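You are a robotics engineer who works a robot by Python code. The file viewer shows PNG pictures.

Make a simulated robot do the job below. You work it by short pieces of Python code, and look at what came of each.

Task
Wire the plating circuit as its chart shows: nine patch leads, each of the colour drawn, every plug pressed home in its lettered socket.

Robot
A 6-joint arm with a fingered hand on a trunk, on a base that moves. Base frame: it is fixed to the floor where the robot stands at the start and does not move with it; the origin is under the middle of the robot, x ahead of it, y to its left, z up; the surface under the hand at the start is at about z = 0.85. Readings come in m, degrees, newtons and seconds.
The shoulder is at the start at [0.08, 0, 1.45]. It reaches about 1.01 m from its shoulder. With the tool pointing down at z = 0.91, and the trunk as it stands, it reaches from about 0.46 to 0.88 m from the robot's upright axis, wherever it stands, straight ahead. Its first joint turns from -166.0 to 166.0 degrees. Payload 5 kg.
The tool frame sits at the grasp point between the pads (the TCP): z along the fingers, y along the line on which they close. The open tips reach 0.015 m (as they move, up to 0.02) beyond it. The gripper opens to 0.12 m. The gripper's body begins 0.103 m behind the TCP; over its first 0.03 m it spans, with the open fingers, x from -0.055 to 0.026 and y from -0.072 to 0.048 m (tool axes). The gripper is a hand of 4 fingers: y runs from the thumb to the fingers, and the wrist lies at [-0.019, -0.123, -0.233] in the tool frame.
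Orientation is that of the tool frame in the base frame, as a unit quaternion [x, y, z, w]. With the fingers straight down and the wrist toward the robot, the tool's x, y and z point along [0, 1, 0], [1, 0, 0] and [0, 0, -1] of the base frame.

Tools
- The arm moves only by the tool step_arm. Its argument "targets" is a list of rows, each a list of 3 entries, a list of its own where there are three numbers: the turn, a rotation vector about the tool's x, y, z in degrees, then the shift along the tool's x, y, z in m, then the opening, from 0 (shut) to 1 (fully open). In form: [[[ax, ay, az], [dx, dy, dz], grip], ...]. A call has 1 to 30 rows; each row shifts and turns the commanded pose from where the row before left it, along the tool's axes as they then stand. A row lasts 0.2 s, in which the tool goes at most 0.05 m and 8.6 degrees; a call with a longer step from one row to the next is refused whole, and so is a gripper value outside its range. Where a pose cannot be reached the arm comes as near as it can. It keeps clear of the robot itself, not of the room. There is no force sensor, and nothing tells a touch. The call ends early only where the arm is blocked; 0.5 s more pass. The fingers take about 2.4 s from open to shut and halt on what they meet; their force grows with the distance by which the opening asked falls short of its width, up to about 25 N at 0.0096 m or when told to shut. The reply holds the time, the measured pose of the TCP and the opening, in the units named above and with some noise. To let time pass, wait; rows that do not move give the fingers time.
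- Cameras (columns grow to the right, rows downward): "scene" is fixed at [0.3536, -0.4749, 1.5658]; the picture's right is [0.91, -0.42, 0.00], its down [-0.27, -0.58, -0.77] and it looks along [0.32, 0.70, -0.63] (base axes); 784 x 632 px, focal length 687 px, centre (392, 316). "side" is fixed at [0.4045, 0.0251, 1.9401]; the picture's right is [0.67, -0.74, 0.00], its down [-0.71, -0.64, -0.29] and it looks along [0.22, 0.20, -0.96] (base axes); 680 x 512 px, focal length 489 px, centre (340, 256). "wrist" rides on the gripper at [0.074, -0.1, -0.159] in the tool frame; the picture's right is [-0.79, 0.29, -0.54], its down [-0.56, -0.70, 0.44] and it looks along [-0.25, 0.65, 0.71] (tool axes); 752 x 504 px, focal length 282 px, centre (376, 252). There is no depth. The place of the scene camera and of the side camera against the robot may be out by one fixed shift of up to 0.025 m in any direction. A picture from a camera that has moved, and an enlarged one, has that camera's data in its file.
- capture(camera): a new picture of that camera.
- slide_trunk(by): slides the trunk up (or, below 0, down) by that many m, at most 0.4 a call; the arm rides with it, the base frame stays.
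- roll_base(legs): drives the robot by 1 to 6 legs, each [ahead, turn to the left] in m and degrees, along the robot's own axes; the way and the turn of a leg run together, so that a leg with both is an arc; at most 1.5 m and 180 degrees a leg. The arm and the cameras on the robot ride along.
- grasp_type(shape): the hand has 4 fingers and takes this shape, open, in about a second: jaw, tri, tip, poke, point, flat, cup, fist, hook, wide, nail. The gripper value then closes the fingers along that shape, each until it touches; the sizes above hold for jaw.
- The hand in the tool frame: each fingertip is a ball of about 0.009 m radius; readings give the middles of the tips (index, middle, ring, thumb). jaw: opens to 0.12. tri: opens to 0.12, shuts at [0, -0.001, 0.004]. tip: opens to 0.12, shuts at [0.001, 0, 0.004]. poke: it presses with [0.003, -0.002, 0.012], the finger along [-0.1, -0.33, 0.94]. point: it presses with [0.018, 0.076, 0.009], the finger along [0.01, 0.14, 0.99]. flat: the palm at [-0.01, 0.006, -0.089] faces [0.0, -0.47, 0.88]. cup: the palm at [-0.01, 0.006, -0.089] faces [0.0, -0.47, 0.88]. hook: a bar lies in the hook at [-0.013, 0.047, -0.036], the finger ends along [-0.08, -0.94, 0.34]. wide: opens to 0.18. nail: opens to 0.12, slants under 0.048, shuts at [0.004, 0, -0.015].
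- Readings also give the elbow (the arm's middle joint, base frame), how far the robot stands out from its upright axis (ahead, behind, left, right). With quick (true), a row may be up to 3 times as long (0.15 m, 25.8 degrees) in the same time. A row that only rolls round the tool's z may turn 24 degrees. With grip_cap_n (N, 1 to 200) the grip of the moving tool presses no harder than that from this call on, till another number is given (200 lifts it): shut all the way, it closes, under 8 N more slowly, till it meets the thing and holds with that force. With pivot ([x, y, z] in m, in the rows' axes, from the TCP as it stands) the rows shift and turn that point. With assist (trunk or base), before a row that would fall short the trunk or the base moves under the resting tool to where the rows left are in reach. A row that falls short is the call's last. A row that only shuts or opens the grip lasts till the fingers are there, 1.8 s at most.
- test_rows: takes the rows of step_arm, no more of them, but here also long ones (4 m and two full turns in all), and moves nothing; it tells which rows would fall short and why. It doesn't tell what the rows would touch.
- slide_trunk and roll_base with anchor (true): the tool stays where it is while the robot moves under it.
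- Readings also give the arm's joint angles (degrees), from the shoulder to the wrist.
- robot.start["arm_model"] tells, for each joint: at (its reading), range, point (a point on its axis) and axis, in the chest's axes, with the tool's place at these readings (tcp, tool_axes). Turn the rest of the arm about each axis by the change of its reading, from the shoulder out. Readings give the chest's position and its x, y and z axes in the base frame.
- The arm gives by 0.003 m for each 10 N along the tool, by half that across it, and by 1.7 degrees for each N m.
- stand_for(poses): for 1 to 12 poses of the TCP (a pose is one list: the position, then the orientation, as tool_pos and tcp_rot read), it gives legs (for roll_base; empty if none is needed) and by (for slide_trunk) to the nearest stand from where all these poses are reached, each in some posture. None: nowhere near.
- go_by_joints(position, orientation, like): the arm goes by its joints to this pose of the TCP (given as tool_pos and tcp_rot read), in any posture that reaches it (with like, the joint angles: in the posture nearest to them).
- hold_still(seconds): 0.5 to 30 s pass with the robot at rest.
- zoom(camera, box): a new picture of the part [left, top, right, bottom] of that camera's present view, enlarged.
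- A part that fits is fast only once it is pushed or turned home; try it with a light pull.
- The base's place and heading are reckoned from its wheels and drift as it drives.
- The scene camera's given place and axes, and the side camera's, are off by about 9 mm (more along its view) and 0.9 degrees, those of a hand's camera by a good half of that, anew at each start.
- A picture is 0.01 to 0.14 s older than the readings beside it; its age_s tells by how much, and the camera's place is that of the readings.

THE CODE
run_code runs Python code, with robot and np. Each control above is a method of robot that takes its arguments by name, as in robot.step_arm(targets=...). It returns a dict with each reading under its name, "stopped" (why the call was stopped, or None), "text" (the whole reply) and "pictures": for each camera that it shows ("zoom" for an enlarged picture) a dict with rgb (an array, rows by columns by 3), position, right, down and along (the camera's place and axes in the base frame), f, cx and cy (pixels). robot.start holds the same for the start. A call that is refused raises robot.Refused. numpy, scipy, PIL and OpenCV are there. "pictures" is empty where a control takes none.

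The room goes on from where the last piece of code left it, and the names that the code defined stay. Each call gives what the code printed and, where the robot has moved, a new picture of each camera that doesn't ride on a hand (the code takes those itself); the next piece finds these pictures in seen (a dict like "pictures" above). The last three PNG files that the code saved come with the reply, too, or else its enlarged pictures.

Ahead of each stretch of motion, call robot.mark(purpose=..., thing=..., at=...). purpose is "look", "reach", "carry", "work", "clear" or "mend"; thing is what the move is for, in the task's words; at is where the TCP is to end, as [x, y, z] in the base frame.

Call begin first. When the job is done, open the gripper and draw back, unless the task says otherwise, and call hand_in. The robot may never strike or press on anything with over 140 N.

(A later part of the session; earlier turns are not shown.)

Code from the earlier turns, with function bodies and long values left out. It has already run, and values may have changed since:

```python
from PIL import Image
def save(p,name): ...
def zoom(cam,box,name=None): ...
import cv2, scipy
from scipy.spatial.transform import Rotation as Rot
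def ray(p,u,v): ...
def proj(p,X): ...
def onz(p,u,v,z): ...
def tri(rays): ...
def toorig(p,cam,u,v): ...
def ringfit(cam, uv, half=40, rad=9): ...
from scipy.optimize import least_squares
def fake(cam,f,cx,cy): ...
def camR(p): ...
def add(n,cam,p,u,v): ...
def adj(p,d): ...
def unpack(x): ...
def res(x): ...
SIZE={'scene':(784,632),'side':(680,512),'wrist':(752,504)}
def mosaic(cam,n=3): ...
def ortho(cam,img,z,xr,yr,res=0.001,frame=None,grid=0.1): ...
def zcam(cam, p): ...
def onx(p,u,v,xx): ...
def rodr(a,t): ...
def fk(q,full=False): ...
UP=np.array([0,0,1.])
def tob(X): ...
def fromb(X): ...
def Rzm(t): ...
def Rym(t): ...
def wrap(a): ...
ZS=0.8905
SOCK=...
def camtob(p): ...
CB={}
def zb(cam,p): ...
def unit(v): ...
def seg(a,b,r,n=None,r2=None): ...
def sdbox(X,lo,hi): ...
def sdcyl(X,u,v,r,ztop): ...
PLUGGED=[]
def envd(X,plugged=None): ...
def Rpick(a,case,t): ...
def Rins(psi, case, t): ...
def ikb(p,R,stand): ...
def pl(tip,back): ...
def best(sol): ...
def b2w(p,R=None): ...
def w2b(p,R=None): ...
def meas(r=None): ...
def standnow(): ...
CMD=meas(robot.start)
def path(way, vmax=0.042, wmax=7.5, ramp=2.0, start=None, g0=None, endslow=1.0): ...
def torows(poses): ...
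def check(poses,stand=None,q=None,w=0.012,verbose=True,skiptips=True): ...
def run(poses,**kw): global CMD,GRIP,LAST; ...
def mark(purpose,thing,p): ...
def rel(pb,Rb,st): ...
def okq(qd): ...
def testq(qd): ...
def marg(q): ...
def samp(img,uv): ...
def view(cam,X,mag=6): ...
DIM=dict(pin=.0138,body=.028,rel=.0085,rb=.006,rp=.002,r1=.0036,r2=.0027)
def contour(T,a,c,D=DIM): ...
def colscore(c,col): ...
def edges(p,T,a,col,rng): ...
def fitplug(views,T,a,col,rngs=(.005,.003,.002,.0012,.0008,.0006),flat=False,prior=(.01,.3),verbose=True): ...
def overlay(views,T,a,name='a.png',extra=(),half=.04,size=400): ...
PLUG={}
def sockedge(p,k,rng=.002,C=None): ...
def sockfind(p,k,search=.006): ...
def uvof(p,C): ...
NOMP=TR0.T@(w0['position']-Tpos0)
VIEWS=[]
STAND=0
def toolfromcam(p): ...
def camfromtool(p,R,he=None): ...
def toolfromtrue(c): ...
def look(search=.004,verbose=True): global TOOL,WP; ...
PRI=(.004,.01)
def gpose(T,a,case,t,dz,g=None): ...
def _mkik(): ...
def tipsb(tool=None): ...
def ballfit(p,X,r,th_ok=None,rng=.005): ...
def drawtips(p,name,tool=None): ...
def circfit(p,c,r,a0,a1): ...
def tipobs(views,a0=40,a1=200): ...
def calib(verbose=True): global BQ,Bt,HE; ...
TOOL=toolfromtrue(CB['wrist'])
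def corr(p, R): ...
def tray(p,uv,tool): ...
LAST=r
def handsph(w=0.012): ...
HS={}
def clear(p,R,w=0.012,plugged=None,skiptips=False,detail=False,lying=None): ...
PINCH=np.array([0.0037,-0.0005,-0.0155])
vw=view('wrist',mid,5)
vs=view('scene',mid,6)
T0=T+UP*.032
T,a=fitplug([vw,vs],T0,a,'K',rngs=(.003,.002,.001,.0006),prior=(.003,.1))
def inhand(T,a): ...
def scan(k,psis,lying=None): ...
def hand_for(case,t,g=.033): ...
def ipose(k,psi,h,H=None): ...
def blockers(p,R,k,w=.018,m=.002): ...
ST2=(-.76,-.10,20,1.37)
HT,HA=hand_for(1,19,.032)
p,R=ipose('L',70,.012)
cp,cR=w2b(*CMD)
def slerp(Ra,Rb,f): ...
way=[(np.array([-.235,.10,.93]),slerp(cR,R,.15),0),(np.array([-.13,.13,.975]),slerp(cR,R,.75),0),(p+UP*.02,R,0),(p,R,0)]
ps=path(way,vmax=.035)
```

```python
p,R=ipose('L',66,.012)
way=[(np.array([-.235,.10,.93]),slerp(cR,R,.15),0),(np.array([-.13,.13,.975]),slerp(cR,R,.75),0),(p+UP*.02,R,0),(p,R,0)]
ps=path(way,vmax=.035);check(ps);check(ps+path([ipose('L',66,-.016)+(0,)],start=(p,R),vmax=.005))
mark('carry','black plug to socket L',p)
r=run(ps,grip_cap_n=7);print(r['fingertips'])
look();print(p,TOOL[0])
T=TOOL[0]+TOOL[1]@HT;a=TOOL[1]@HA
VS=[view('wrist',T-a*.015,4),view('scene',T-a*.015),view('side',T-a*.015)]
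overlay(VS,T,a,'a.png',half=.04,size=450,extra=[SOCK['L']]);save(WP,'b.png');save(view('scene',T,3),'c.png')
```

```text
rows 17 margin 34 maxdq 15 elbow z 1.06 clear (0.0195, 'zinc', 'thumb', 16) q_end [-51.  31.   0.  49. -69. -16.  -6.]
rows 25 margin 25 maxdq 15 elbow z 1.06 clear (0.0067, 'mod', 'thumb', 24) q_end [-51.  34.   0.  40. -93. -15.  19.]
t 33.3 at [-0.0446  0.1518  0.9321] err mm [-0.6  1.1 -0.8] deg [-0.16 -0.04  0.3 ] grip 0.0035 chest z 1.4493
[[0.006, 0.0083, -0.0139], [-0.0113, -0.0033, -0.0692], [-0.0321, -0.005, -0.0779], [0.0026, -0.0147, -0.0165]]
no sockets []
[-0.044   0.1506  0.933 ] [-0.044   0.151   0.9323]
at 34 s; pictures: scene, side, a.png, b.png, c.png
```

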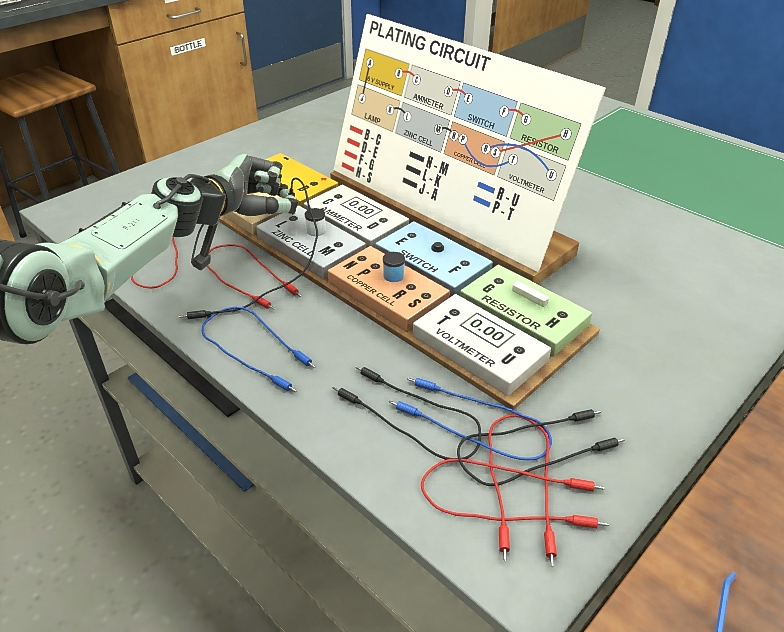

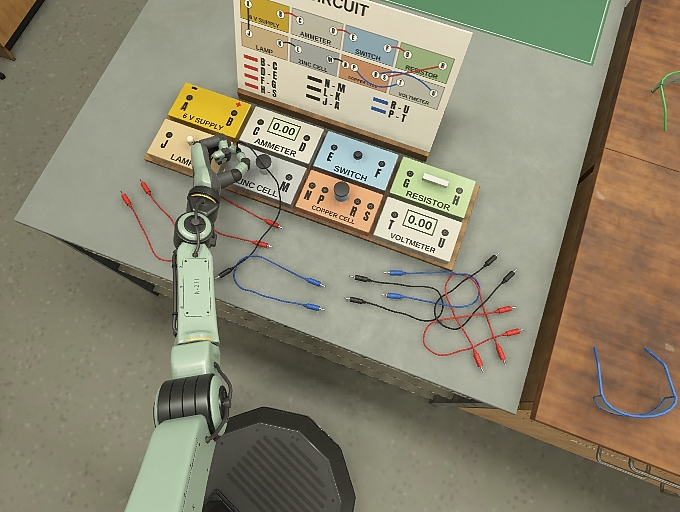

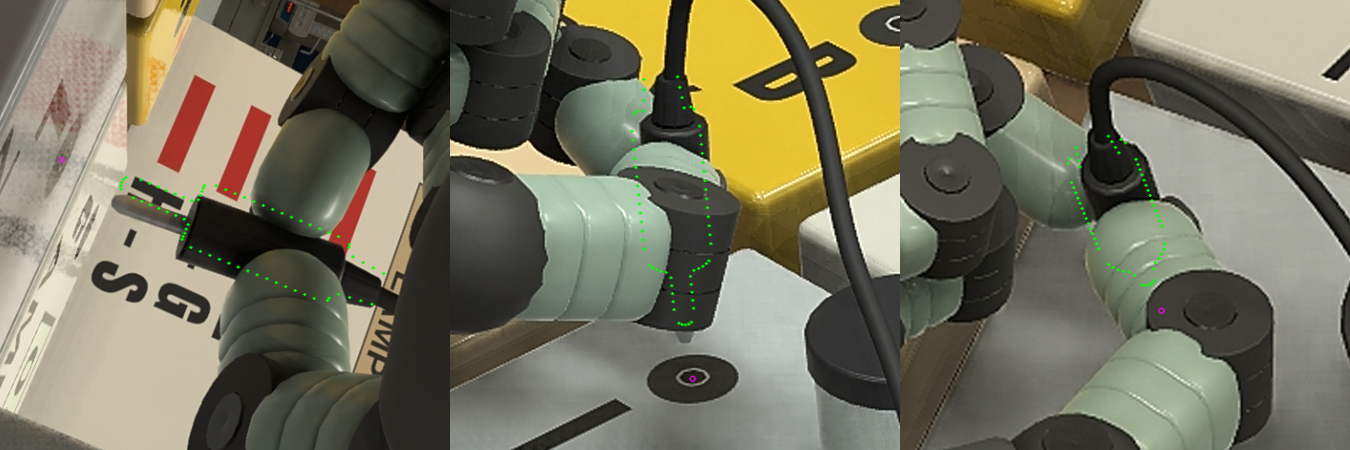

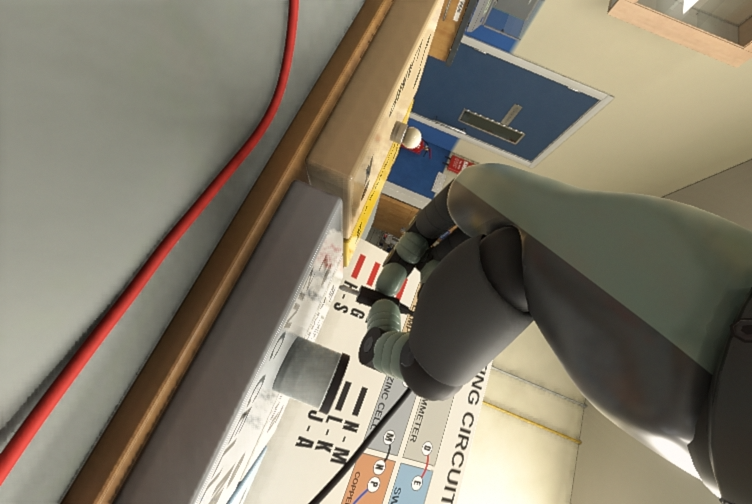

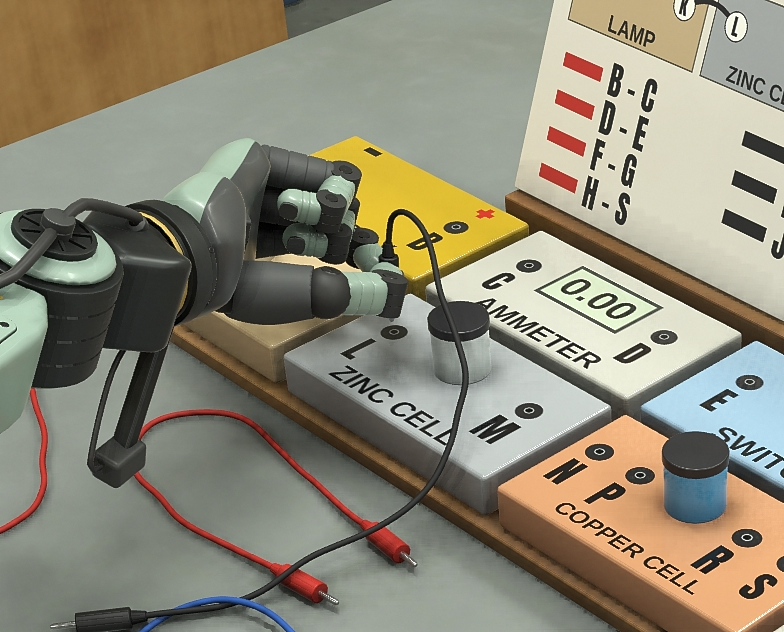

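```python
MS=mosaic('scene',5);MD=mosaic('side',4)
def mcam(cam,img):
    n=img.shape[1]/SIZE[cam][0];c=CB[cam];return dict(c,f=c['f']*n,cx=c['cx']*n,cy=c['cy']*n,rgb=img,cam=cam)
CHR=0.0005
def chartpt(s,t,par):  # s along -v, t down the chart
    th=par[1];up=np.array([np.sin(th),0,np.cos(th)]);ax=np.array([par[2],-1,0]);s=np.asarray(s)[...,None];t=np.asarray(t)[...,None]
    return np.array([par[0],0,.888])+ax*(s-.26)+up*(.30-t)
def chartimg(p,par):
    S,T_=np.meshgrid(np.arange(0,.52,CHR),np.arange(0,.30,CHR));X=chartpt(S,T_,par);uv=proj(p,X)-.5
    uv[(X-p['position'])@p['along']<.02]=-10
    return cv2.remap(cv2.cvtColor(p['rgb'],cv2.COLOR_RGB2GRAY),uv[...,0].astype(np.float32),uv[...,1].astype(np.float32),cv2.INTER_LINEAR)
def pmatch(ref,im,pts,h=22,sr=16,th=.85):
    out=[]
    for x,y in pts:
        if min(x,y)<h+sr or x>=ref.shape[1]-h-sr or y>=ref.shape[0]-h-sr: continue
        m=cv2.matchTemplate(im[y-h-sr:y+h+sr+1,x-h-sr:x+h+sr+1],ref[y-h:y+h+1,x-h:x+h+1],cv2.TM_CCOEFF_NORMED);i,j=np.unravel_index(m.argmax(),m.shape)
        if m.max()<th or min(i,j)<1 or max(i,j)>2*sr-1: continue
        dx=.5*(m[i,j-1]-m[i,j+1])/(m[i,j-1]-2*m[i,j]+m[i,j+1]);dy=.5*(m[i-1,j]-m[i+1,j])/(m[i-1,j]-2*m[i,j]+m[i+1,j])
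        out.append((x,y,x+j-sr+dx,y+i-sr+dy))
    return np.array(out).reshape(-1,4)
ps_,pd_=mcam('scene',MS),mcam('side',MD)
CPAR=np.array([.1225,np.radians(22.7),0])
for it in range(3):
    ref=chartimg(ps_,CPAR);im=chartimg(pd_,CPAR)
    CPTS=cv2.goodFeaturesToTrack(ref,160,.05,22,blockSize=15).reshape(-1,2).astype(int)
    m=pmatch(ref,im,CPTS)
    XX=np.array([tri([ray(ps_,*proj(ps_,chartpt(a_*CHR,b_*CHR,CPAR))),ray(pd_,*proj(pd_,chartpt(c_*CHR,d_*CHR,CPAR)))])[0] for a_,b_,c_,d_ in m])
    s=least_squares(lambda x:(XX[:,0]-x[0]-np.tan(x[1])*(XX[:,2]-.888)+x[2]*XX[:,1])/2e-4,CPAR,loss='cauchy',x_scale=1e-3);CPAR=s.x;print(len(m),CPAR,np.degrees(CPAR[1]),np.median(np.abs(s.fun))*.2)
CREF=chartimg(ps_,CPAR);CPTS=cv2.goodFeaturesToTrack(CREF,160,.05,22,blockSize=15).reshape(-1,2).astype(int)
def look(search=.004,verbose=True,rec=True):
    global TOOL,WP
    WP=robot.capture(camera='wrist')['pictures']['wrist'];tp,tR=toolfromcam(WP)
    c=camfromtool(*w2b(tp,tR));CB['wrist']=c;D={}
    for k in SOCK:
        d=SOCK[k]-c['position']
        if k in PLUGGED or d@c['along']<.03 or -d[2]/np.linalg.norm(d)<.2: continue
        uv=proj(c,SOCK[k])
        if not(6<uv[0]<746 and 6<uv[1]<498): continue
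        p=view('wrist',SOCK[k],mag=float(np.clip(np.linalg.norm(d)/.045,2,6)));r=sockfind(p,k,search*(1 if -d[2]/np.linalg.norm(d)>.4 else 2))
        if r: D[k]=uvof(p,r[0])
    pm=mcam('wrist',mosaic('wrist',3));m=pmatch(CREF,chartimg(pm,CPAR),CPTS)
    Xs=np.array([SOCK[k] for k in D]).reshape(-1,3);U=np.array(list(D.values())).reshape(-1,2);sg=[.04]*len(D)
    if len(m): Xs=np.r_[Xs,chartpt(m[:,0]*CHR,m[:,1]*CHR,CPAR)];U=np.r_[U,proj(c,chartpt(m[:,2]*CHR,m[:,3]*CHR,CPAR))];sg+=[.15]*len(m)
    sg=np.array(sg)[:,None];ok=np.ones(len(Xs),bool);x=np.zeros(6)
    if len(Xs)>=2:
        for it in range(3):
            f=lambda x:np.r_[((proj(adj(c,x),Xs[ok])-U[ok])/sg[ok]).ravel(),x[:3]/PRI[0],x[3:]/PRI[1]]
            s=least_squares(f,x,x_scale=1e-3,loss='soft_l1' if it==0 else 'cauchy');x=s.x;e=np.linalg.norm((proj(adj(c,x),Xs)-U)/sg,axis=1);ok=e<(8 if it==0 else 4)
        CB['wrist']=adj(c,x);cov=np.linalg.inv(s.jac.T@s.jac)
        if rec and ok.sum()>=6: VIEWS.append(dict(tp=tp,tR=tR,D=D,stand=STAND,c=CB['wrist'],cov=cov*4))
        if verbose: print('sockets',''.join(np.array(list(D))[ok[:len(D)]]) if D else '-','chart',ok[len(D):].sum(),'/',len(m),'res %.2f'%np.median(e),'cam shift',np.round(x[:3]*1e3,2),np.round(np.degrees(x[3:]),2),'sd',np.round(np.sqrt(np.diag(cov))[:3]*1e3,2))
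    else: print('no landmarks')
    TOOL=toolfromtrue(CB['wrist'])
look();print(TOOL[0],w2b(*meas())[0]);calib()
Image.fromarray(CREF).save('a.png')
```

```text
132 [0.1299 0.349  0.0002] 19.997863004222754 0.07177873396055627
134 [0.13   0.3486 0.0002] 19.971592840821927 0.01531512157108822
132 [0.13   0.3485 0.0002] 19.968943814720916 0.013939081893760153
sockets - chart 41 / 41 res 0.16 cam shift [-0.21 -0.5  -0.17] [-0.18 -0.01 -0.06] sd [0.37 0.58 0.4 ]
[-0.0442  0.1504  0.9323] [-0.0446  0.1518  0.9321]
HE [-1.45 -3.82 -1.45] [ 0.12  0.4  -0.14] stand shift [-0.6  -0.41  0.44] [ 0.01  0.01 -0.1 ] rms 1.06
at 34 s; pictures: a.png
```

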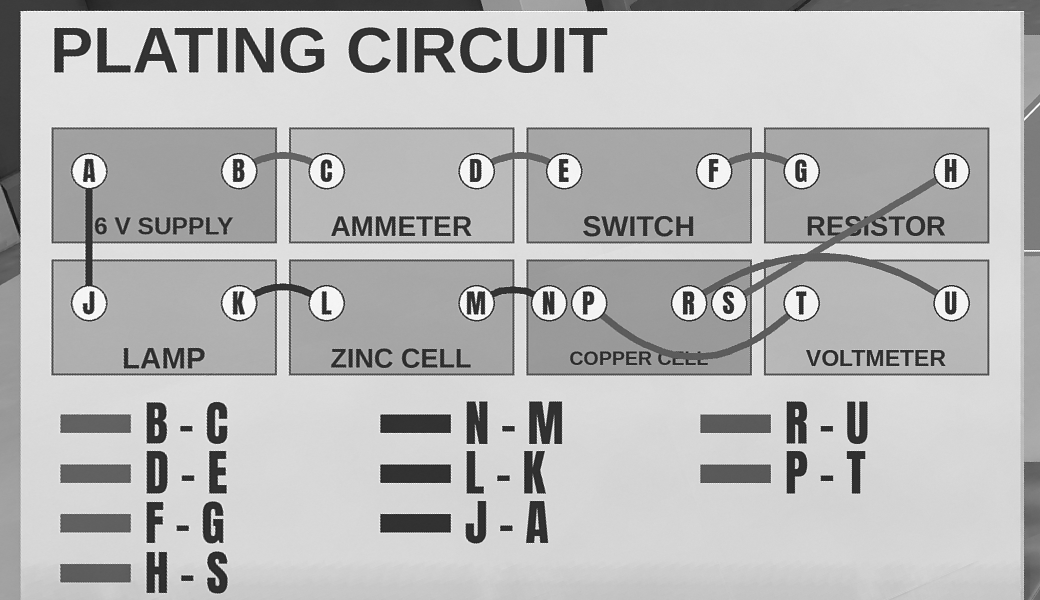

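```python
OCC=None
def setocc():
    global OCC
    ft=np.array(LAST['fingertips']);w=round(max(ft[0,1]-ft[3,1]-.017,.004),3)
    S,nm=handsph(w);S=S.copy();nm=np.array(nm);ok=nm!='cam'
    for n,i in(('index',0),('thumb',3)):
        j=np.where(nm==n)[0];d=ft[i]-S[j[-1],:3];S[j,:3]+=d*np.linspace(0,1,len(j))[:,None]
    OCC=(TOOL[0]+S[ok,:3]@TOOL[1].T,S[ok,3])
def visible(X,c):
    if OCC is None: return np.ones(len(X),bool)
    C,r=OCC;d=c-X;L_=np.linalg.norm(d,axis=1);d=d/L_[:,None];w=C[None]-X[:,None];s=(w*d[:,None]).sum(-1)
    dist=np.linalg.norm(w-np.clip(s,0,L_[:,None])[...,None]*d[:,None],axis=-1)
    return ~((dist<r[None]+.0003)&(s>-.002)&(np.linalg.norm(C-c,axis=1)>r+.005)[None]).any(1)
_contour=contour if '_contour' not in globals() else _contour
def contour(T,a,c,D=DIM):
    X,N,K=_contour(T,a,c,DIM);ok=visible(X,c)&(X[:,2]>np.where((np.abs(X[:,0])<.106)&(np.abs(X[:,1])<.377),ZS+.0003,0))
    if ok.sum()<2: ok[:2]=True
    return X[ok],N[ok],K[ok]
def energy(views,T,a,col):
    E_=0
    for p in views:
        X,N,K=contour(T,a,p['position']);ci=samp(p['rgb'],proj(p,X-N*.00035));co=samp(p['rgb'],proj(p,X+N*.00035));c2=samp(p['rgb'],proj(p,X+N*.0009))
        d=np.linalg.norm(ci-co,axis=1);pin=np.isin(K,(1,4));flatout=np.exp(-np.linalg.norm(c2-co,axis=1)/60)
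        e=np.where(pin,np.minimum(d/25,1)*flatout,np.minimum(d/30,1)*colscore(ci,col)*(1-(.9 if col!='K' else .5)*colscore(co,col)))
        E_+=(e-.25).sum()
    return E_
def fitms(views,T,a,col,n=10,sp=.002,sa=.08,seed=0,**kw):
    rs=np.random.RandomState(seed);out=[]
    for i in range(n):
        aa=unit(a+rs.randn(3)*sa*(i>0));TT=T-a*.028+aa*.028+rs.randn(3)*sp*(i>0)
        try: r=fitplug(views,TT,aa,col,rngs=(.004,.002,.001,.0006) if i%2==0 else (.002,.0012,.0007,.0005),verbose=False,**kw)
        except Exception as e: continue
        out.append((energy(views,*r,col),r))
    out.sort(key=lambda x:-x[0]);T,a=out[0][1]
    for i in range(n//2):
        aa=unit(a+rs.randn(3)*.03);r=fitplug(views,T-a*.03+aa*.03+rs.randn(3)*.0005,aa,col,rngs=(.001,.0006,.0004),verbose=False,**kw);out.append((energy(views,*r,col),r))
    out.sort(key=lambda x:-x[0]);print('energy',[round(o[0],1) for o in out[:5]],'tip spread mm',np.round(np.std([o[1][0] for o in out[:4]],0)*1e3,2))
    return fitplug(views,*out[0][1],col,rngs=(.0004,),**kw)
look(rec=False);setocc()
T=TOOL[0]+TOOL[1]@HT;a=TOOL[1]@HA
VS=[view('wrist',T-a*.015,4),view('scene',T-a*.015),view('side',T-a*.015)]
T,a=fitms(VS,T,a,'K',prior=(.003,.1));print(inhand(T,a),(T-SOCK['L'])*1e3)
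overlay(VS,T,a,'a.png',half=.032,size=450,extra=[SOCK['L']])
```

```text
sockets - chart 41 / 41 res 0.16 cam shift [ 0.14 -0.07 -0.31] [-0.07 -0.05  0.  ] sd [0.36 0.57 0.4 ]
energy [np.float64(53.4), np.float64(53.2), np.float64(53.1), np.float64(53.1), np.float64(53.1)] tip spread mm [0.07 0.01 0.01]
plug tip [-0.0589  0.1507  0.9018] axis [-0.101  -0.0635 -0.9929] inl [48, 20, 18] sd mm [0.08 0.03 0.04]
(array([ 0.0336, -0.0056, -0.0028]), array([ 0.96  , -0.1002,  0.2615])) [-3.8639 -4.2695 11.3489]
at 34 s; pictures: a.png
```

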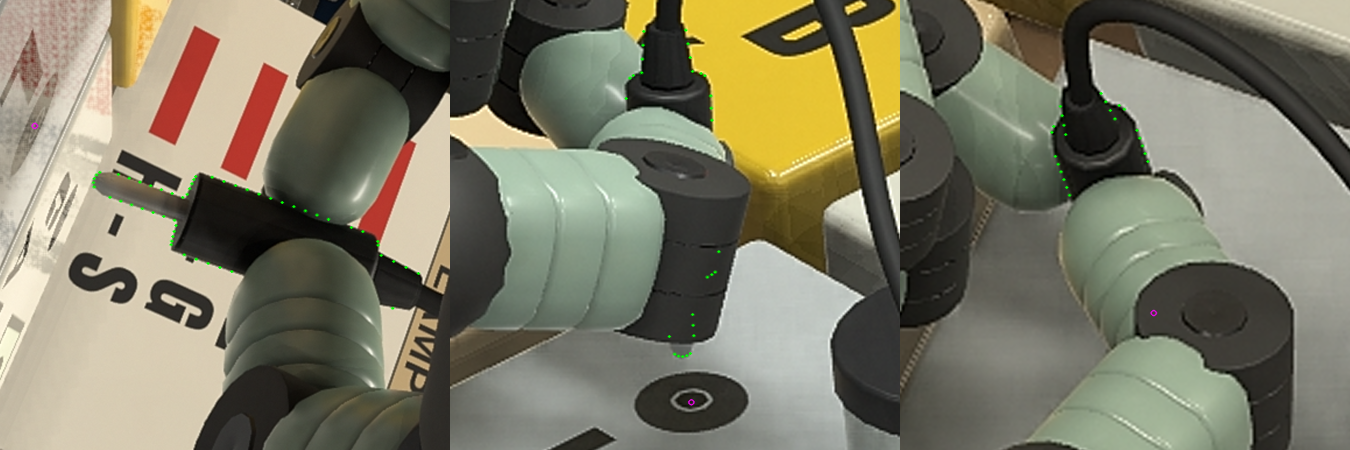

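```python
HT,HA=inhand(T,a)
for psi in(60,66,72):
    p,R=ipose('L',psi,-.0138);print(psi,'marg %.0f'%best(ikb(p,R,standnow())),np.round(np.degrees(ikb(p,R,standnow()))),clear(p,R,.012,detail=True))
def plugnow(col,n=8,name='a.png',k=None,half=.032,prior=(.002,.06),cams=('wrist','scene','side')):
    global VS,HT,HA,PT_,PA_
    look();setocc();T=TOOL[0]+TOOL[1]@HT;a=TOOL[1]@HA
    VS=[view(c,T-a*.018,4 if c=='wrist' else 6) for c in cams]
    T,a=fitms(VS,T,a,col,n=n,prior=prior);HT,HA=inhand(T,a);PT_,PA_=T,a
    print('in hand',HT,HA,'t=%.1f'%np.degrees(np.arctan2(HA[2],abs(HA[0]))),('rel %s mm'%k,np.round((T-SOCK[k])*1e3,2),'lean',np.round(np.degrees(a[:2]),1)) if k else '')
    overlay(VS,T,a,name,half=half,size=420,extra=[SOCK[k]] if k else [])
    return T,a
p,R=ipose('L',68,.003);pc,Rc=corr(p,R)
ps=path([(pc,Rc,0)],vmax=.006,wmax=3);check(ps)
mark('carry','black plug to socket L',p)
r=run(ps);print(r['fingertips'])
T,a=plugnow('K',k='L')
```

```text
60 marg 8 [[ -54.   40.    0.   23. -124.  -29.   55.]
 [ -54.   40.    0.   23.   56.   29. -125.]] [(-0.0094, 'table', 'cam'), (0.0071, 'mod', 'thumb'), (0.0213, 'zinc', 'thumb'), (0.0321, 'board', 'thumb')]
66 marg 18 [[ -52.   35.    0.   33. -129.  -20.   57.]
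 [ -52.   35.    0.   33.   51.   20. -123.]] [(-0.0094, 'table', 'cam'), (0.0071, 'mod', 'thumb'), (0.0172, 'zinc', 'thumb'), (0.0321, 'board', 'thumb')]
72 marg 23 [[ -49.   33.    0.   38. -147.  -13.   73.]
 [ -49.   33.    0.   38.   33.   13. -107.]] [(-0.0094, 'table', 'cam'), (0.0071, 'mod', 'thumb'), (0.0127, 'zinc', 'thumb'), (0.0321, 'board', 'thumb')]
rows 5 margin 27 maxdq 19 elbow z 1.12 clear (0.008, 'table', 'cam', 4) q_end [ -51.   32.    0.   42. -118.  -15.   45.]
t 34.9 at [-0.0453  0.154   0.9274] err mm [-1.7  1.5  1.1] deg [-0.15 -0.02 -0.02] grip 0.0035 chest z 1.4493
[[0.006, 0.0083, -0.0139], [-0.0113, -0.0033, -0.0692], [-0.0321, -0.005, -0.0779], [0.0026, -0.0147, -0.0165]]
sockets - chart 35 / 35 res 0.13 cam shift [ 0.92 -1.3  -0.34] [ 0.19 -0.13 -0.04] sd [0.35 0.59 0.34]
energy [np.float64(54.8), np.float64(54.8), np.float64(54.7), np.float64(54.7), np.float64(54.7)] tip spread mm [0.03 0.   0.  ]
plug tip [-0.0541  0.1547  0.8943] axis [ 0.0054  0.     -1.    ] inl [50, 15, 20] sd mm [0.11 0.04 0.03]
in hand [ 0.0334 -0.0053 -0.0022] [ 0.9586 -0.0982  0.2674] t=15.6 ('rel L mm', array([ 0.92, -0.26,  3.83]), 'lean', array([0.3, 0. ]))
at 35 s; pictures: scene, side, a.png
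```

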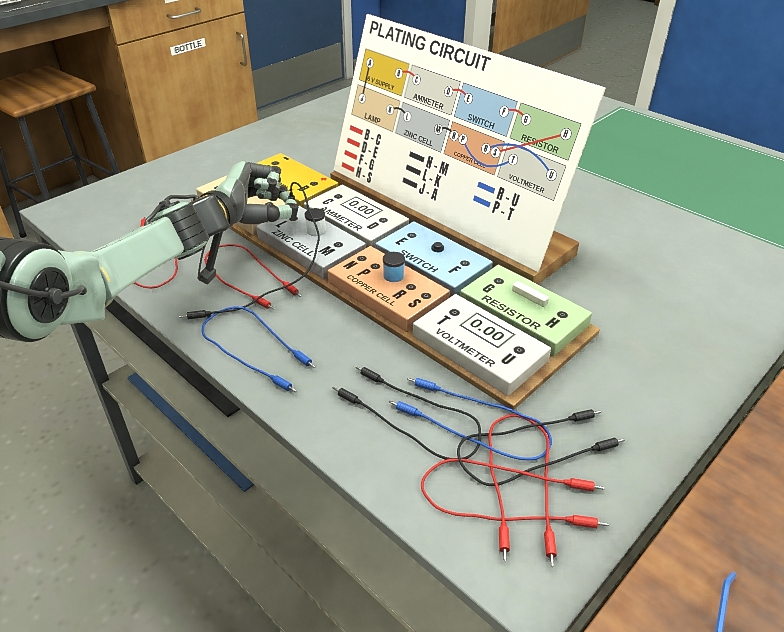

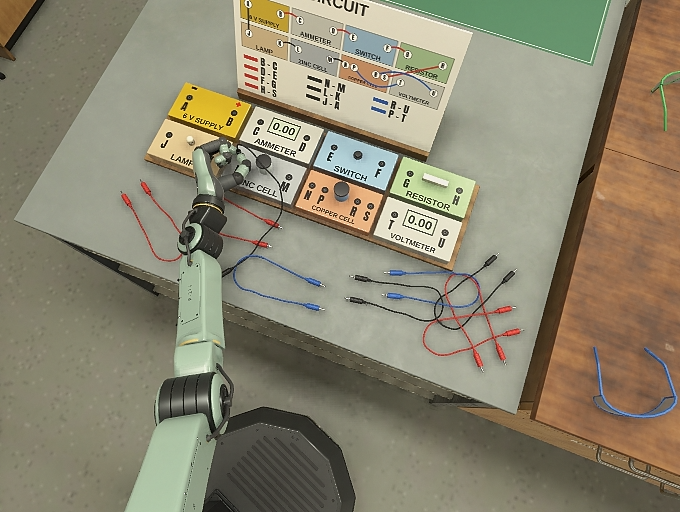

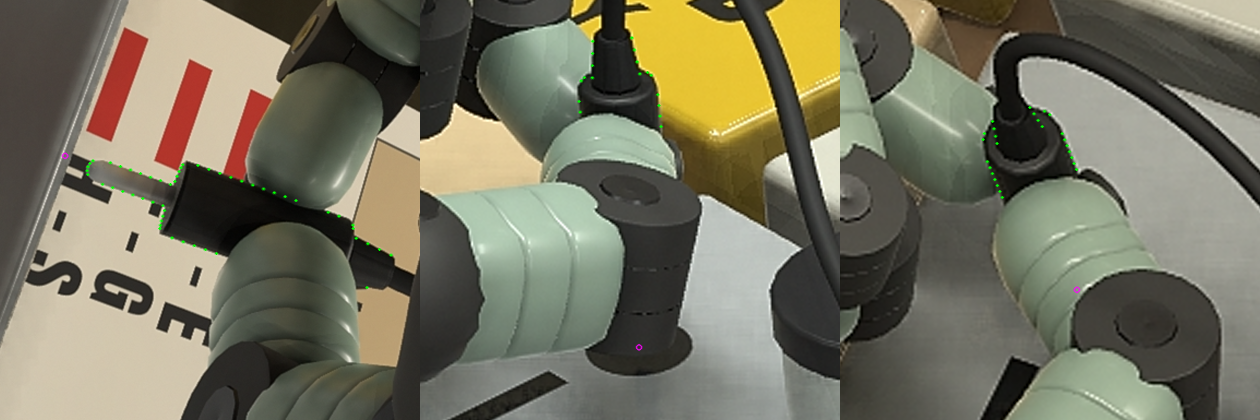

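```python
c=CB['wrist'];print(c['position'])
v1=view('scene',c['position'],6);im=v1['rgb'].copy();Rc_=camR(c)
def drawbox(im,p,C,Rm,lo,hi):
    cs_=np.array([[x,y,z] for x in(lo[0],hi[0]) for y in(lo[1],hi[1]) for z in(lo[2],hi[2])]);X=C+cs_@Rm.T;uv=proj(p,X).astype(int)
    for i in range(8):
        for b in(1,2,4):
            if not i&b: cv2.line(im,tuple(uv[i]),tuple(uv[i|b]),(255,0,255),1)
    return X
X=drawbox(im,v1,c['position'],Rc_,(-.014,-.012,-.024),(.014,.012,0));print(X[:,2].min())
cv2.circle(im,tuple(proj(v1,c['position']).astype(int)),3,(0,255,0),-1)
Image.fromarray(im).save('a.png')
```

```text
[-0.2421  0.1247  0.8878]
0.8677977028324515
at 35 s; pictures: a.png
```

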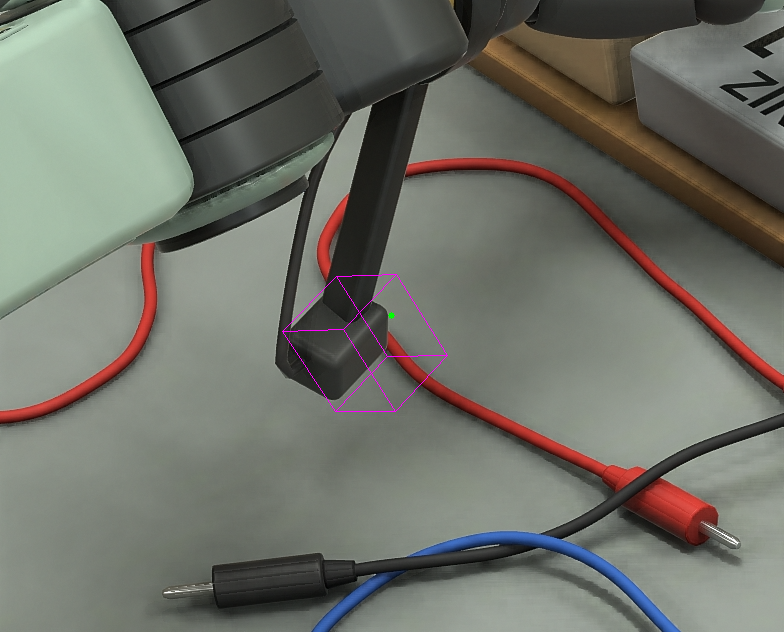

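```python
pc,Rc=w2b(*CMD);d=SOCK['L']-T
ps=path([(pc+np.array([d[0],d[1],-.002]),Rc,0),(pc+np.array([d[0],d[1],d[2]-.008]),Rc,0)],vmax=.003);check(ps)
mark('work','black plug into socket L',ps[-1][0])
r=run(ps);print(r['fingertips'])
T,a=plugnow('K',k='L')
```

```text
rows 6 margin 23 maxdq 3 elbow z 1.12 clear (-0.0039, 'table', 'cam', 5) q_end [ -51.   33.    0.   38. -127.  -17.   54.]
t 36.5 at [-0.0445  0.154   0.9165] err mm [-0.1  1.2  2. ] deg [-0.15 -0.02 -0.02] grip 0.0037 chest z 1.4493
[[0.005, 0.0088, -0.0153], [-0.0112, -0.0027, -0.0701], [-0.0321, -0.005, -0.0779], [0.0023, -0.0146, -0.0173]]
sockets - chart 27 / 27 res 0.11 cam shift [ 0.41 -0.61 -0.15] [-0.03 -0.16  0.04] sd [0.51 0.63 0.44]
energy [np.float64(40.8), np.float64(40.7), np.float64(40.6), np.float64(40.6), np.float64(40.6)] tip spread mm [0.02 0.02 0.  ]
plug tip [-0.0543  0.1553  0.8842] axis [ 0.0513  0.0182 -0.9985] inl [32, 13, 22] sd mm [0.1  0.04 0.04]
in hand [ 0.0324 -0.0044 -0.0018] [ 0.9513 -0.0641  0.3016] t=17.6 ('rel L mm', array([ 0.75,  0.27, -6.25]), 'lean', array([2.9, 1. ]))
at 36 s; pictures: scene, side, a.png
```

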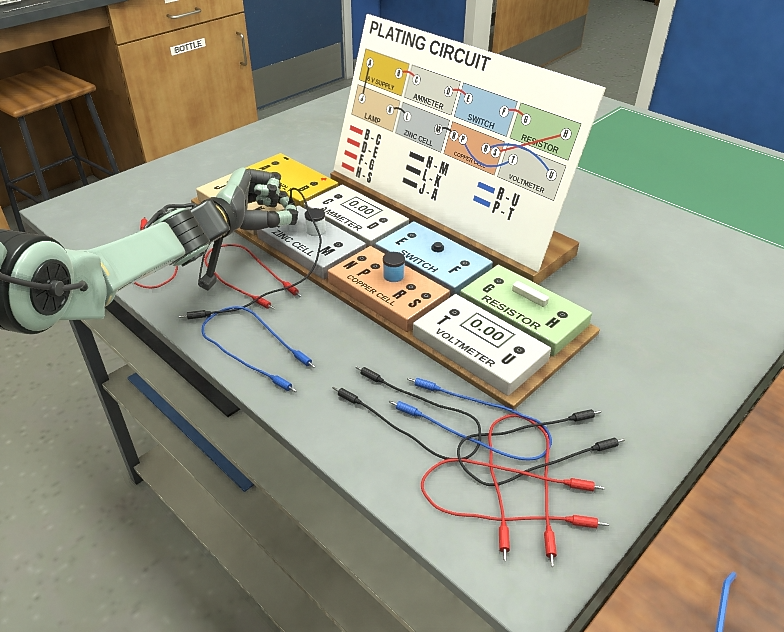

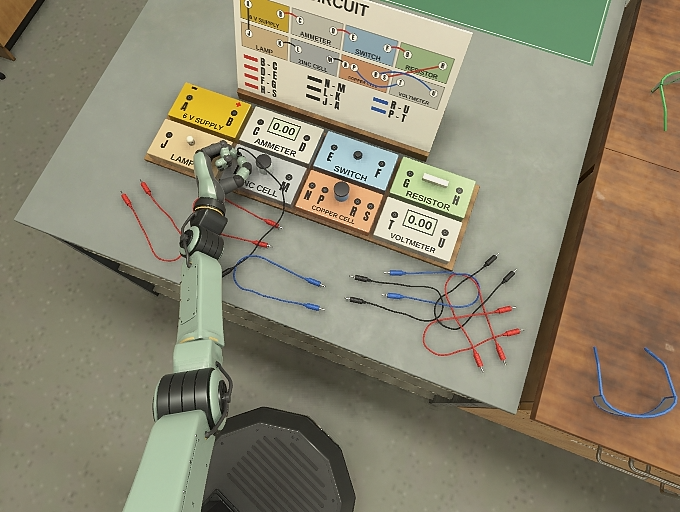

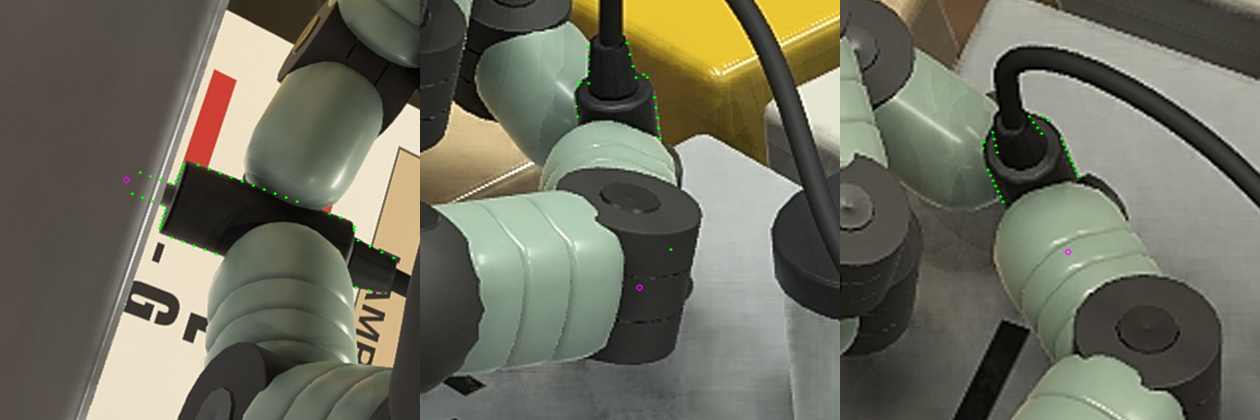

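```python
def pivot(p,R,deg,pt=None,case=1):
    # turn about the pinch line so that t grows by deg
    pt=PINCH if pt is None else pt;R2=R@Rot.from_rotvec(np.radians(deg)*case*np.array([0,1,0])).as_matrix();return p+R@pt-R2@pt,R2
pc,Rc=w2b(*CMD);ax=HT-HA*((HT-PINCH)@HA)
p2,R2=pivot(pc+np.array([.0005,0,-.0095]),Rc,4,ax);print((p2+R2@NOMP)[2],(pc+Rc@NOMP)[2])
ps=path([(p2,R2,0)],vmax=.003,wmax=2);check(ps)
mark('work','black plug into socket L',p2)
r=run(ps,grip_cap_n=12);print(r['fingertips'])
T,a=plugnow('K',k='L')
```

```text
0.8759483235650384 0.8742035100114587
rows 6 margin 23 maxdq 2 elbow z 1.13 clear (-0.0037, 'table', 'cam', 0) q_end [ -50.   33.    0.   38. -119.  -13.   49.]
t 37.8 at [-0.0435  0.1538  0.9103] err mm [0.5 0.9 6.1] deg [-0.06 -0.46 -0.03] grip 0.003 chest z 1.4495
[[0.0061, 0.0087, -0.0135], [-0.0112, -0.0027, -0.0701], [-0.0321, -0.005, -0.0779], [0.0008, -0.0138, -0.0172]]
sockets - chart 36 / 36 res 0.17 cam shift [ 0.27 -0.78 -1.08] [ 0.13 -0.03  0.04] sd [0.57 0.57 0.51]
energy [np.float64(39.2), np.float64(39.2), np.float64(39.2), np.float64(39.2), np.float64(39.1)] tip spread mm [0.11 0.02 0.  ]
plug tip [-0.0544  0.1553  0.8813] axis [-0.0078  0.013  -0.9999] inl [24, 9, 22] sd mm [0.11 0.04 0.05]
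in hand [ 0.0295 -0.0047 -0.0023] [ 0.9458 -0.0951  0.3104] t=18.2 ('rel L mm', array([ 0.57,  0.3 , -9.23]), 'lean', array([-0.4,  0.7]))
at 38 s; pictures: scene, side, a.png
```

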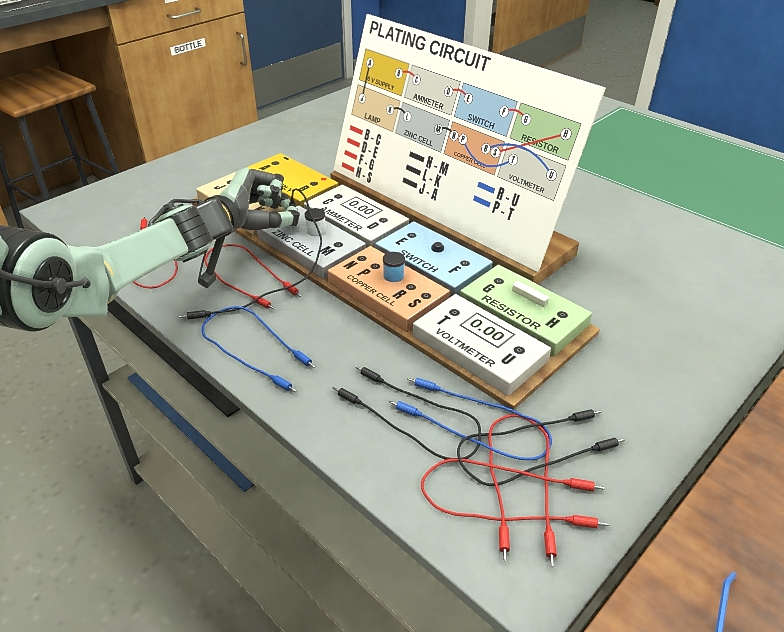

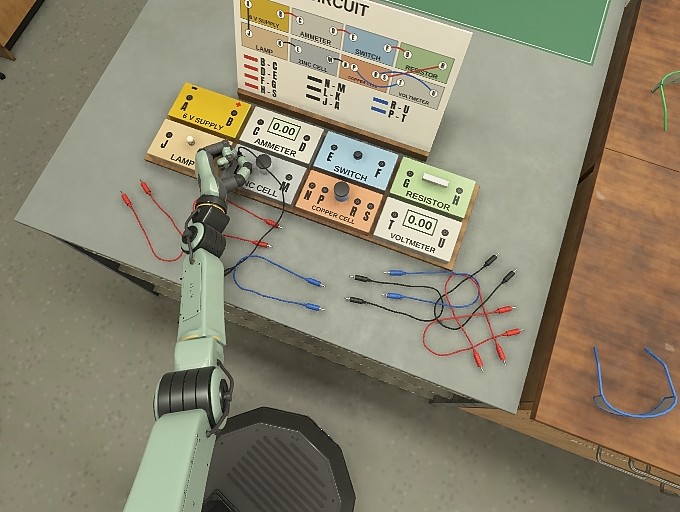

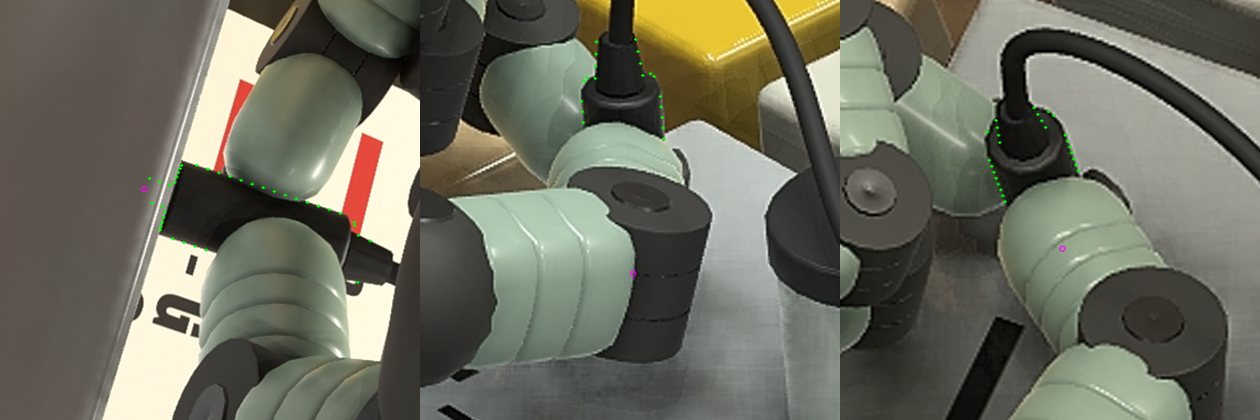

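```python
pc,Rc=w2b(*CMD)
ps=[(pc,Rc,0)]+path([(pc-UP*.005,Rc,0)],vmax=.003,wmax=2)
mark('work','black plug into socket L',ps[-1][0])
r=run(ps,grip_cap_n=22);print(r['fingertips'])
T,a=plugnow('K',k='L',prior=(.004,.06))
```

```text
t 38.8 at [-0.0435  0.1537  0.9043] err mm [0.6 0.8 5.1] deg [-0.06 -0.46 -0.03] grip 0.0028 chest z 1.4495
[[0.0057, 0.0086, -0.0145], [-0.0112, -0.0027, -0.0691], [-0.0321, -0.005, -0.0779], [-0.0001, -0.0139, -0.0168]]
sockets - chart 29 / 29 res 0.21 cam shift [ 1.53  0.45 -1.85] [ 0.11 -0.01 -0.09] sd [0.89 0.76 0.73]
energy [np.float64(30.1), np.float64(29.9), np.float64(29.9), np.float64(29.9), np.float64(29.9)] tip spread mm [0.04 0.04 0.03]
plug tip [-0.0544  0.1554  0.8765] axis [-0.0093  0.0228 -0.9997] inl [11, 17, 21] sd mm [0.13 0.07 0.09]
in hand [ 0.03   -0.0044 -0.0022] [ 0.948  -0.0861  0.3063] t=17.9 ('rel L mm', array([  0.56,   0.44, -14.04]), 'lean', array([-0.5,  1.3]))
at 39 s; pictures: scene, side, a.png
```

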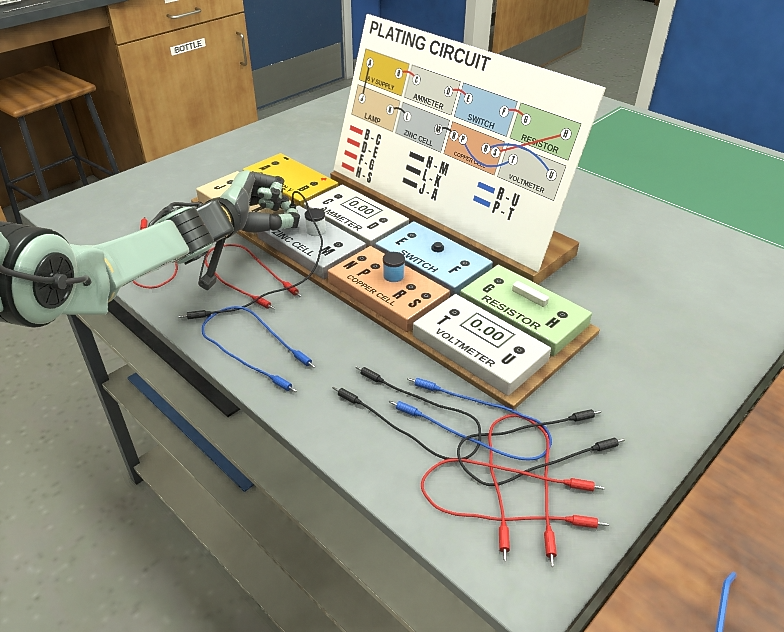

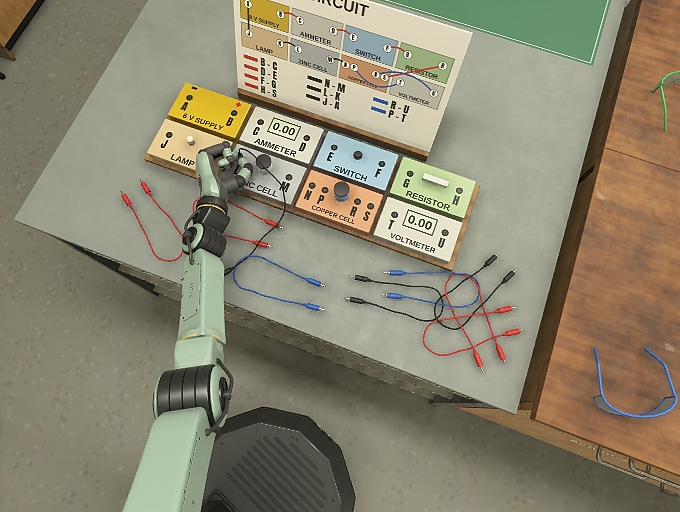

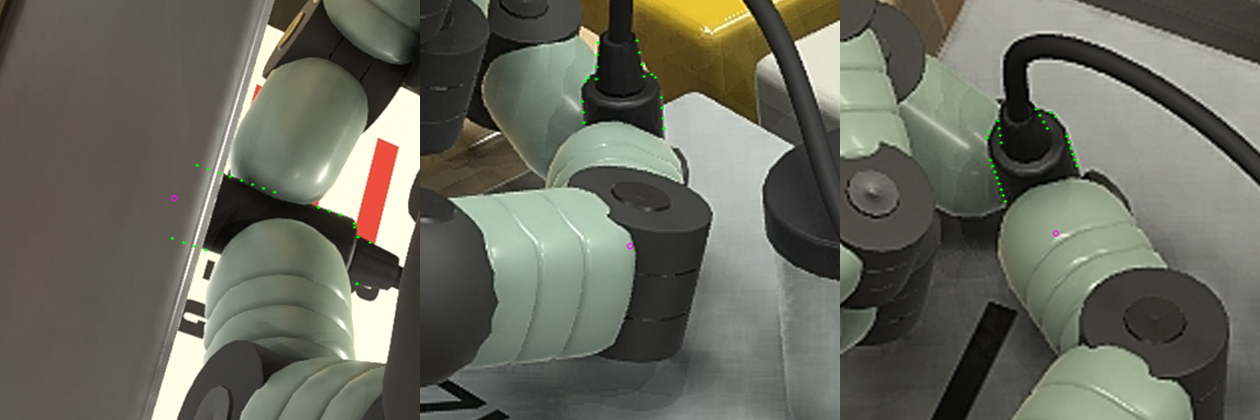

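```python
pc,Rc=w2b(*CMD)
ps=path([(pc+UP*.0065,Rc,0)],vmax=.004,wmax=2)
mark('work','light pull on the plug in socket L',ps[-1][0])
r=run(ps);print(r['fingertips'])
T,a=plugnow('K',k='L',prior=(.004,.06))
```

```text
t 39.9 at [-0.0435  0.1537  0.9047] err mm [ 0.6  0.8 -1. ] deg [-0.1  -0.1   0.01] grip 0.0029 chest z 1.4496
[[0.0057, 0.0086, -0.0145], [-0.0112, -0.0027, -0.0691], [-0.0321, -0.005, -0.0779], [0.0011, -0.0142, -0.0177]]
sockets - chart 36 / 36 res 0.14 cam shift [ 0.92 -0.68 -0.73] [-0.02 -0.1  -0.05] sd [0.64 0.58 0.55]
energy [np.float64(30.3), np.float64(30.2), np.float64(30.2), np.float64(30.1), np.float64(30.1)] tip spread mm [0.04 0.02 0.01]
plug tip [-0.0542  0.1555  0.8765] axis [ 0.0103  0.0301 -0.9995] inl [12, 17, 20] sd mm [0.12 0.06 0.08]
in hand [ 0.0303 -0.004  -0.0017] [ 0.9431 -0.0674  0.3256] t=19.0 ('rel L mm', array([  0.78,   0.5 , -13.97]), 'lean', array([0.6, 1.7]))
at 40 s; pictures: scene, side, a.png
```

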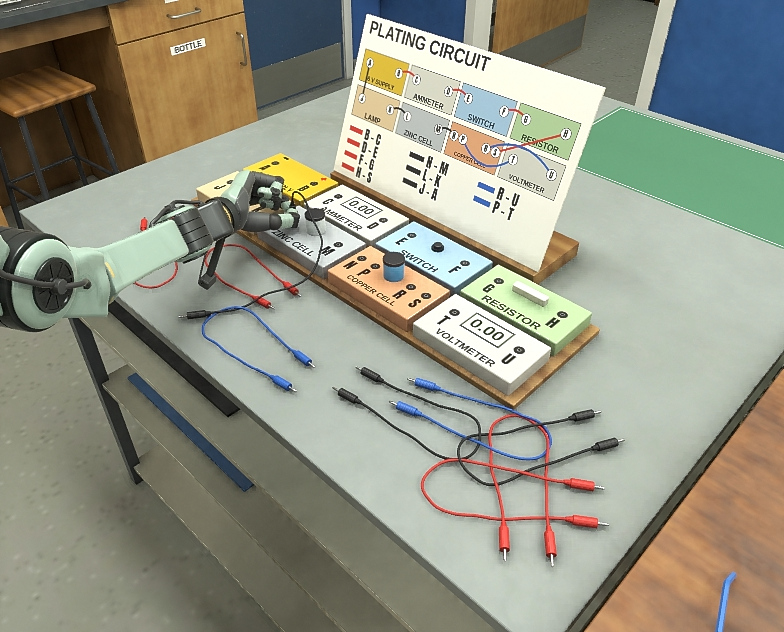

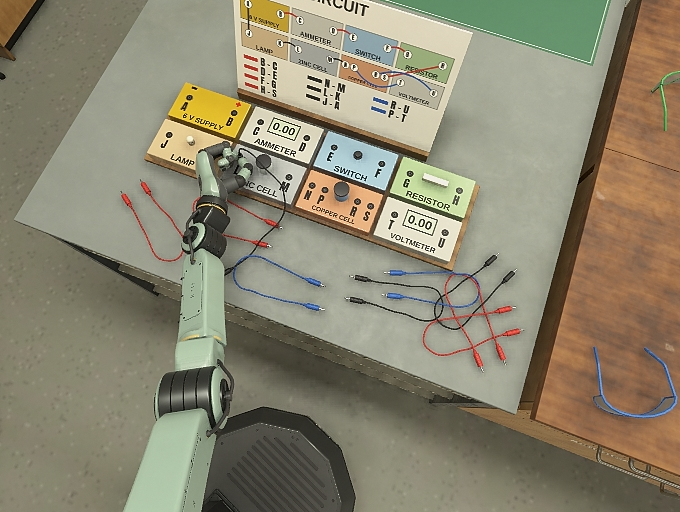

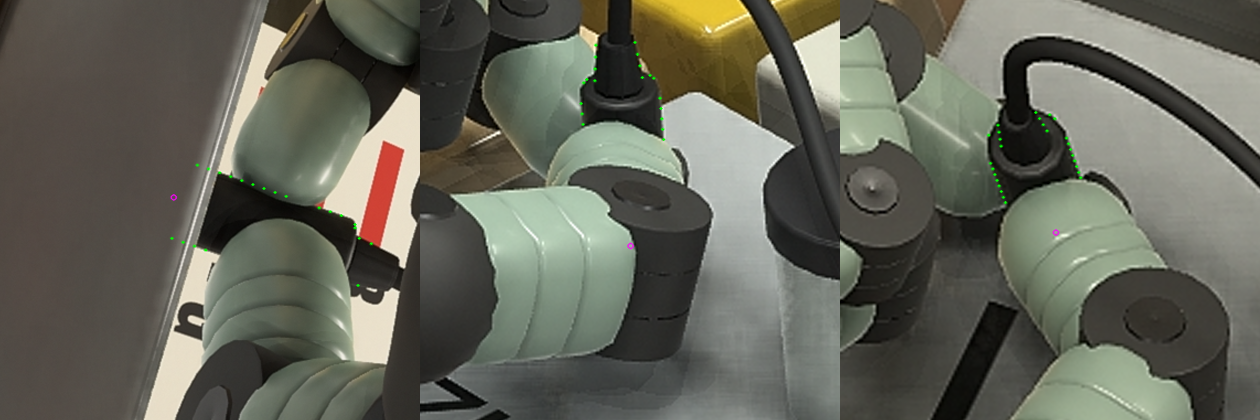

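```python
def top(cam,ur,vr,z=.854,res=.001,n=4,name=None,grid=.1):
    img=mosaic(cam,n);us=np.arange(ur[1],ur[0],-res);vs=np.arange(vr[1],vr[0],-res);U,V=np.meshgrid(us,vs,indexing='ij')
    uv=proj(CB[cam],np.stack([U,V,np.full_like(U,z)],-1))*n-.5
    o=np.ascontiguousarray(cv2.remap(img,uv[...,0].astype(np.float32),uv[...,1].astype(np.float32),cv2.INTER_LINEAR));ov=o.copy()
    for g in np.arange(np.ceil(ur[0]/grid)*grid,ur[1],grid):
        r=int(round((ur[1]-g)/res));cv2.line(ov,(0,r),(o.shape[1],r),(255,255,0),1);cv2.putText(o,'%.2f'%g,(2,r-2),0,.45,(255,255,255),1)
    for g in np.arange(np.ceil(vr[0]/grid)*grid,vr[1],grid):
        c=int(round((vr[1]-g)/res));cv2.line(ov,(c,0),(c,o.shape[0]),(255,255,0),1);cv2.putText(o,'%.2f'%g,(c+2,12),0,.45,(255,255,255),1)
    o=cv2.addWeighted(o,.75,ov,.25,0)
    if name: Image.fromarray(o).save(name)
    return o
top('scene',(-.38,-.05),(-.25,.25),res=.0005,n=5,name='a.png');save(view('scene',np.array([-.28,.05,.856]),6),'b.png')
```

```text
at 40 s; pictures: a.png, b.png
```

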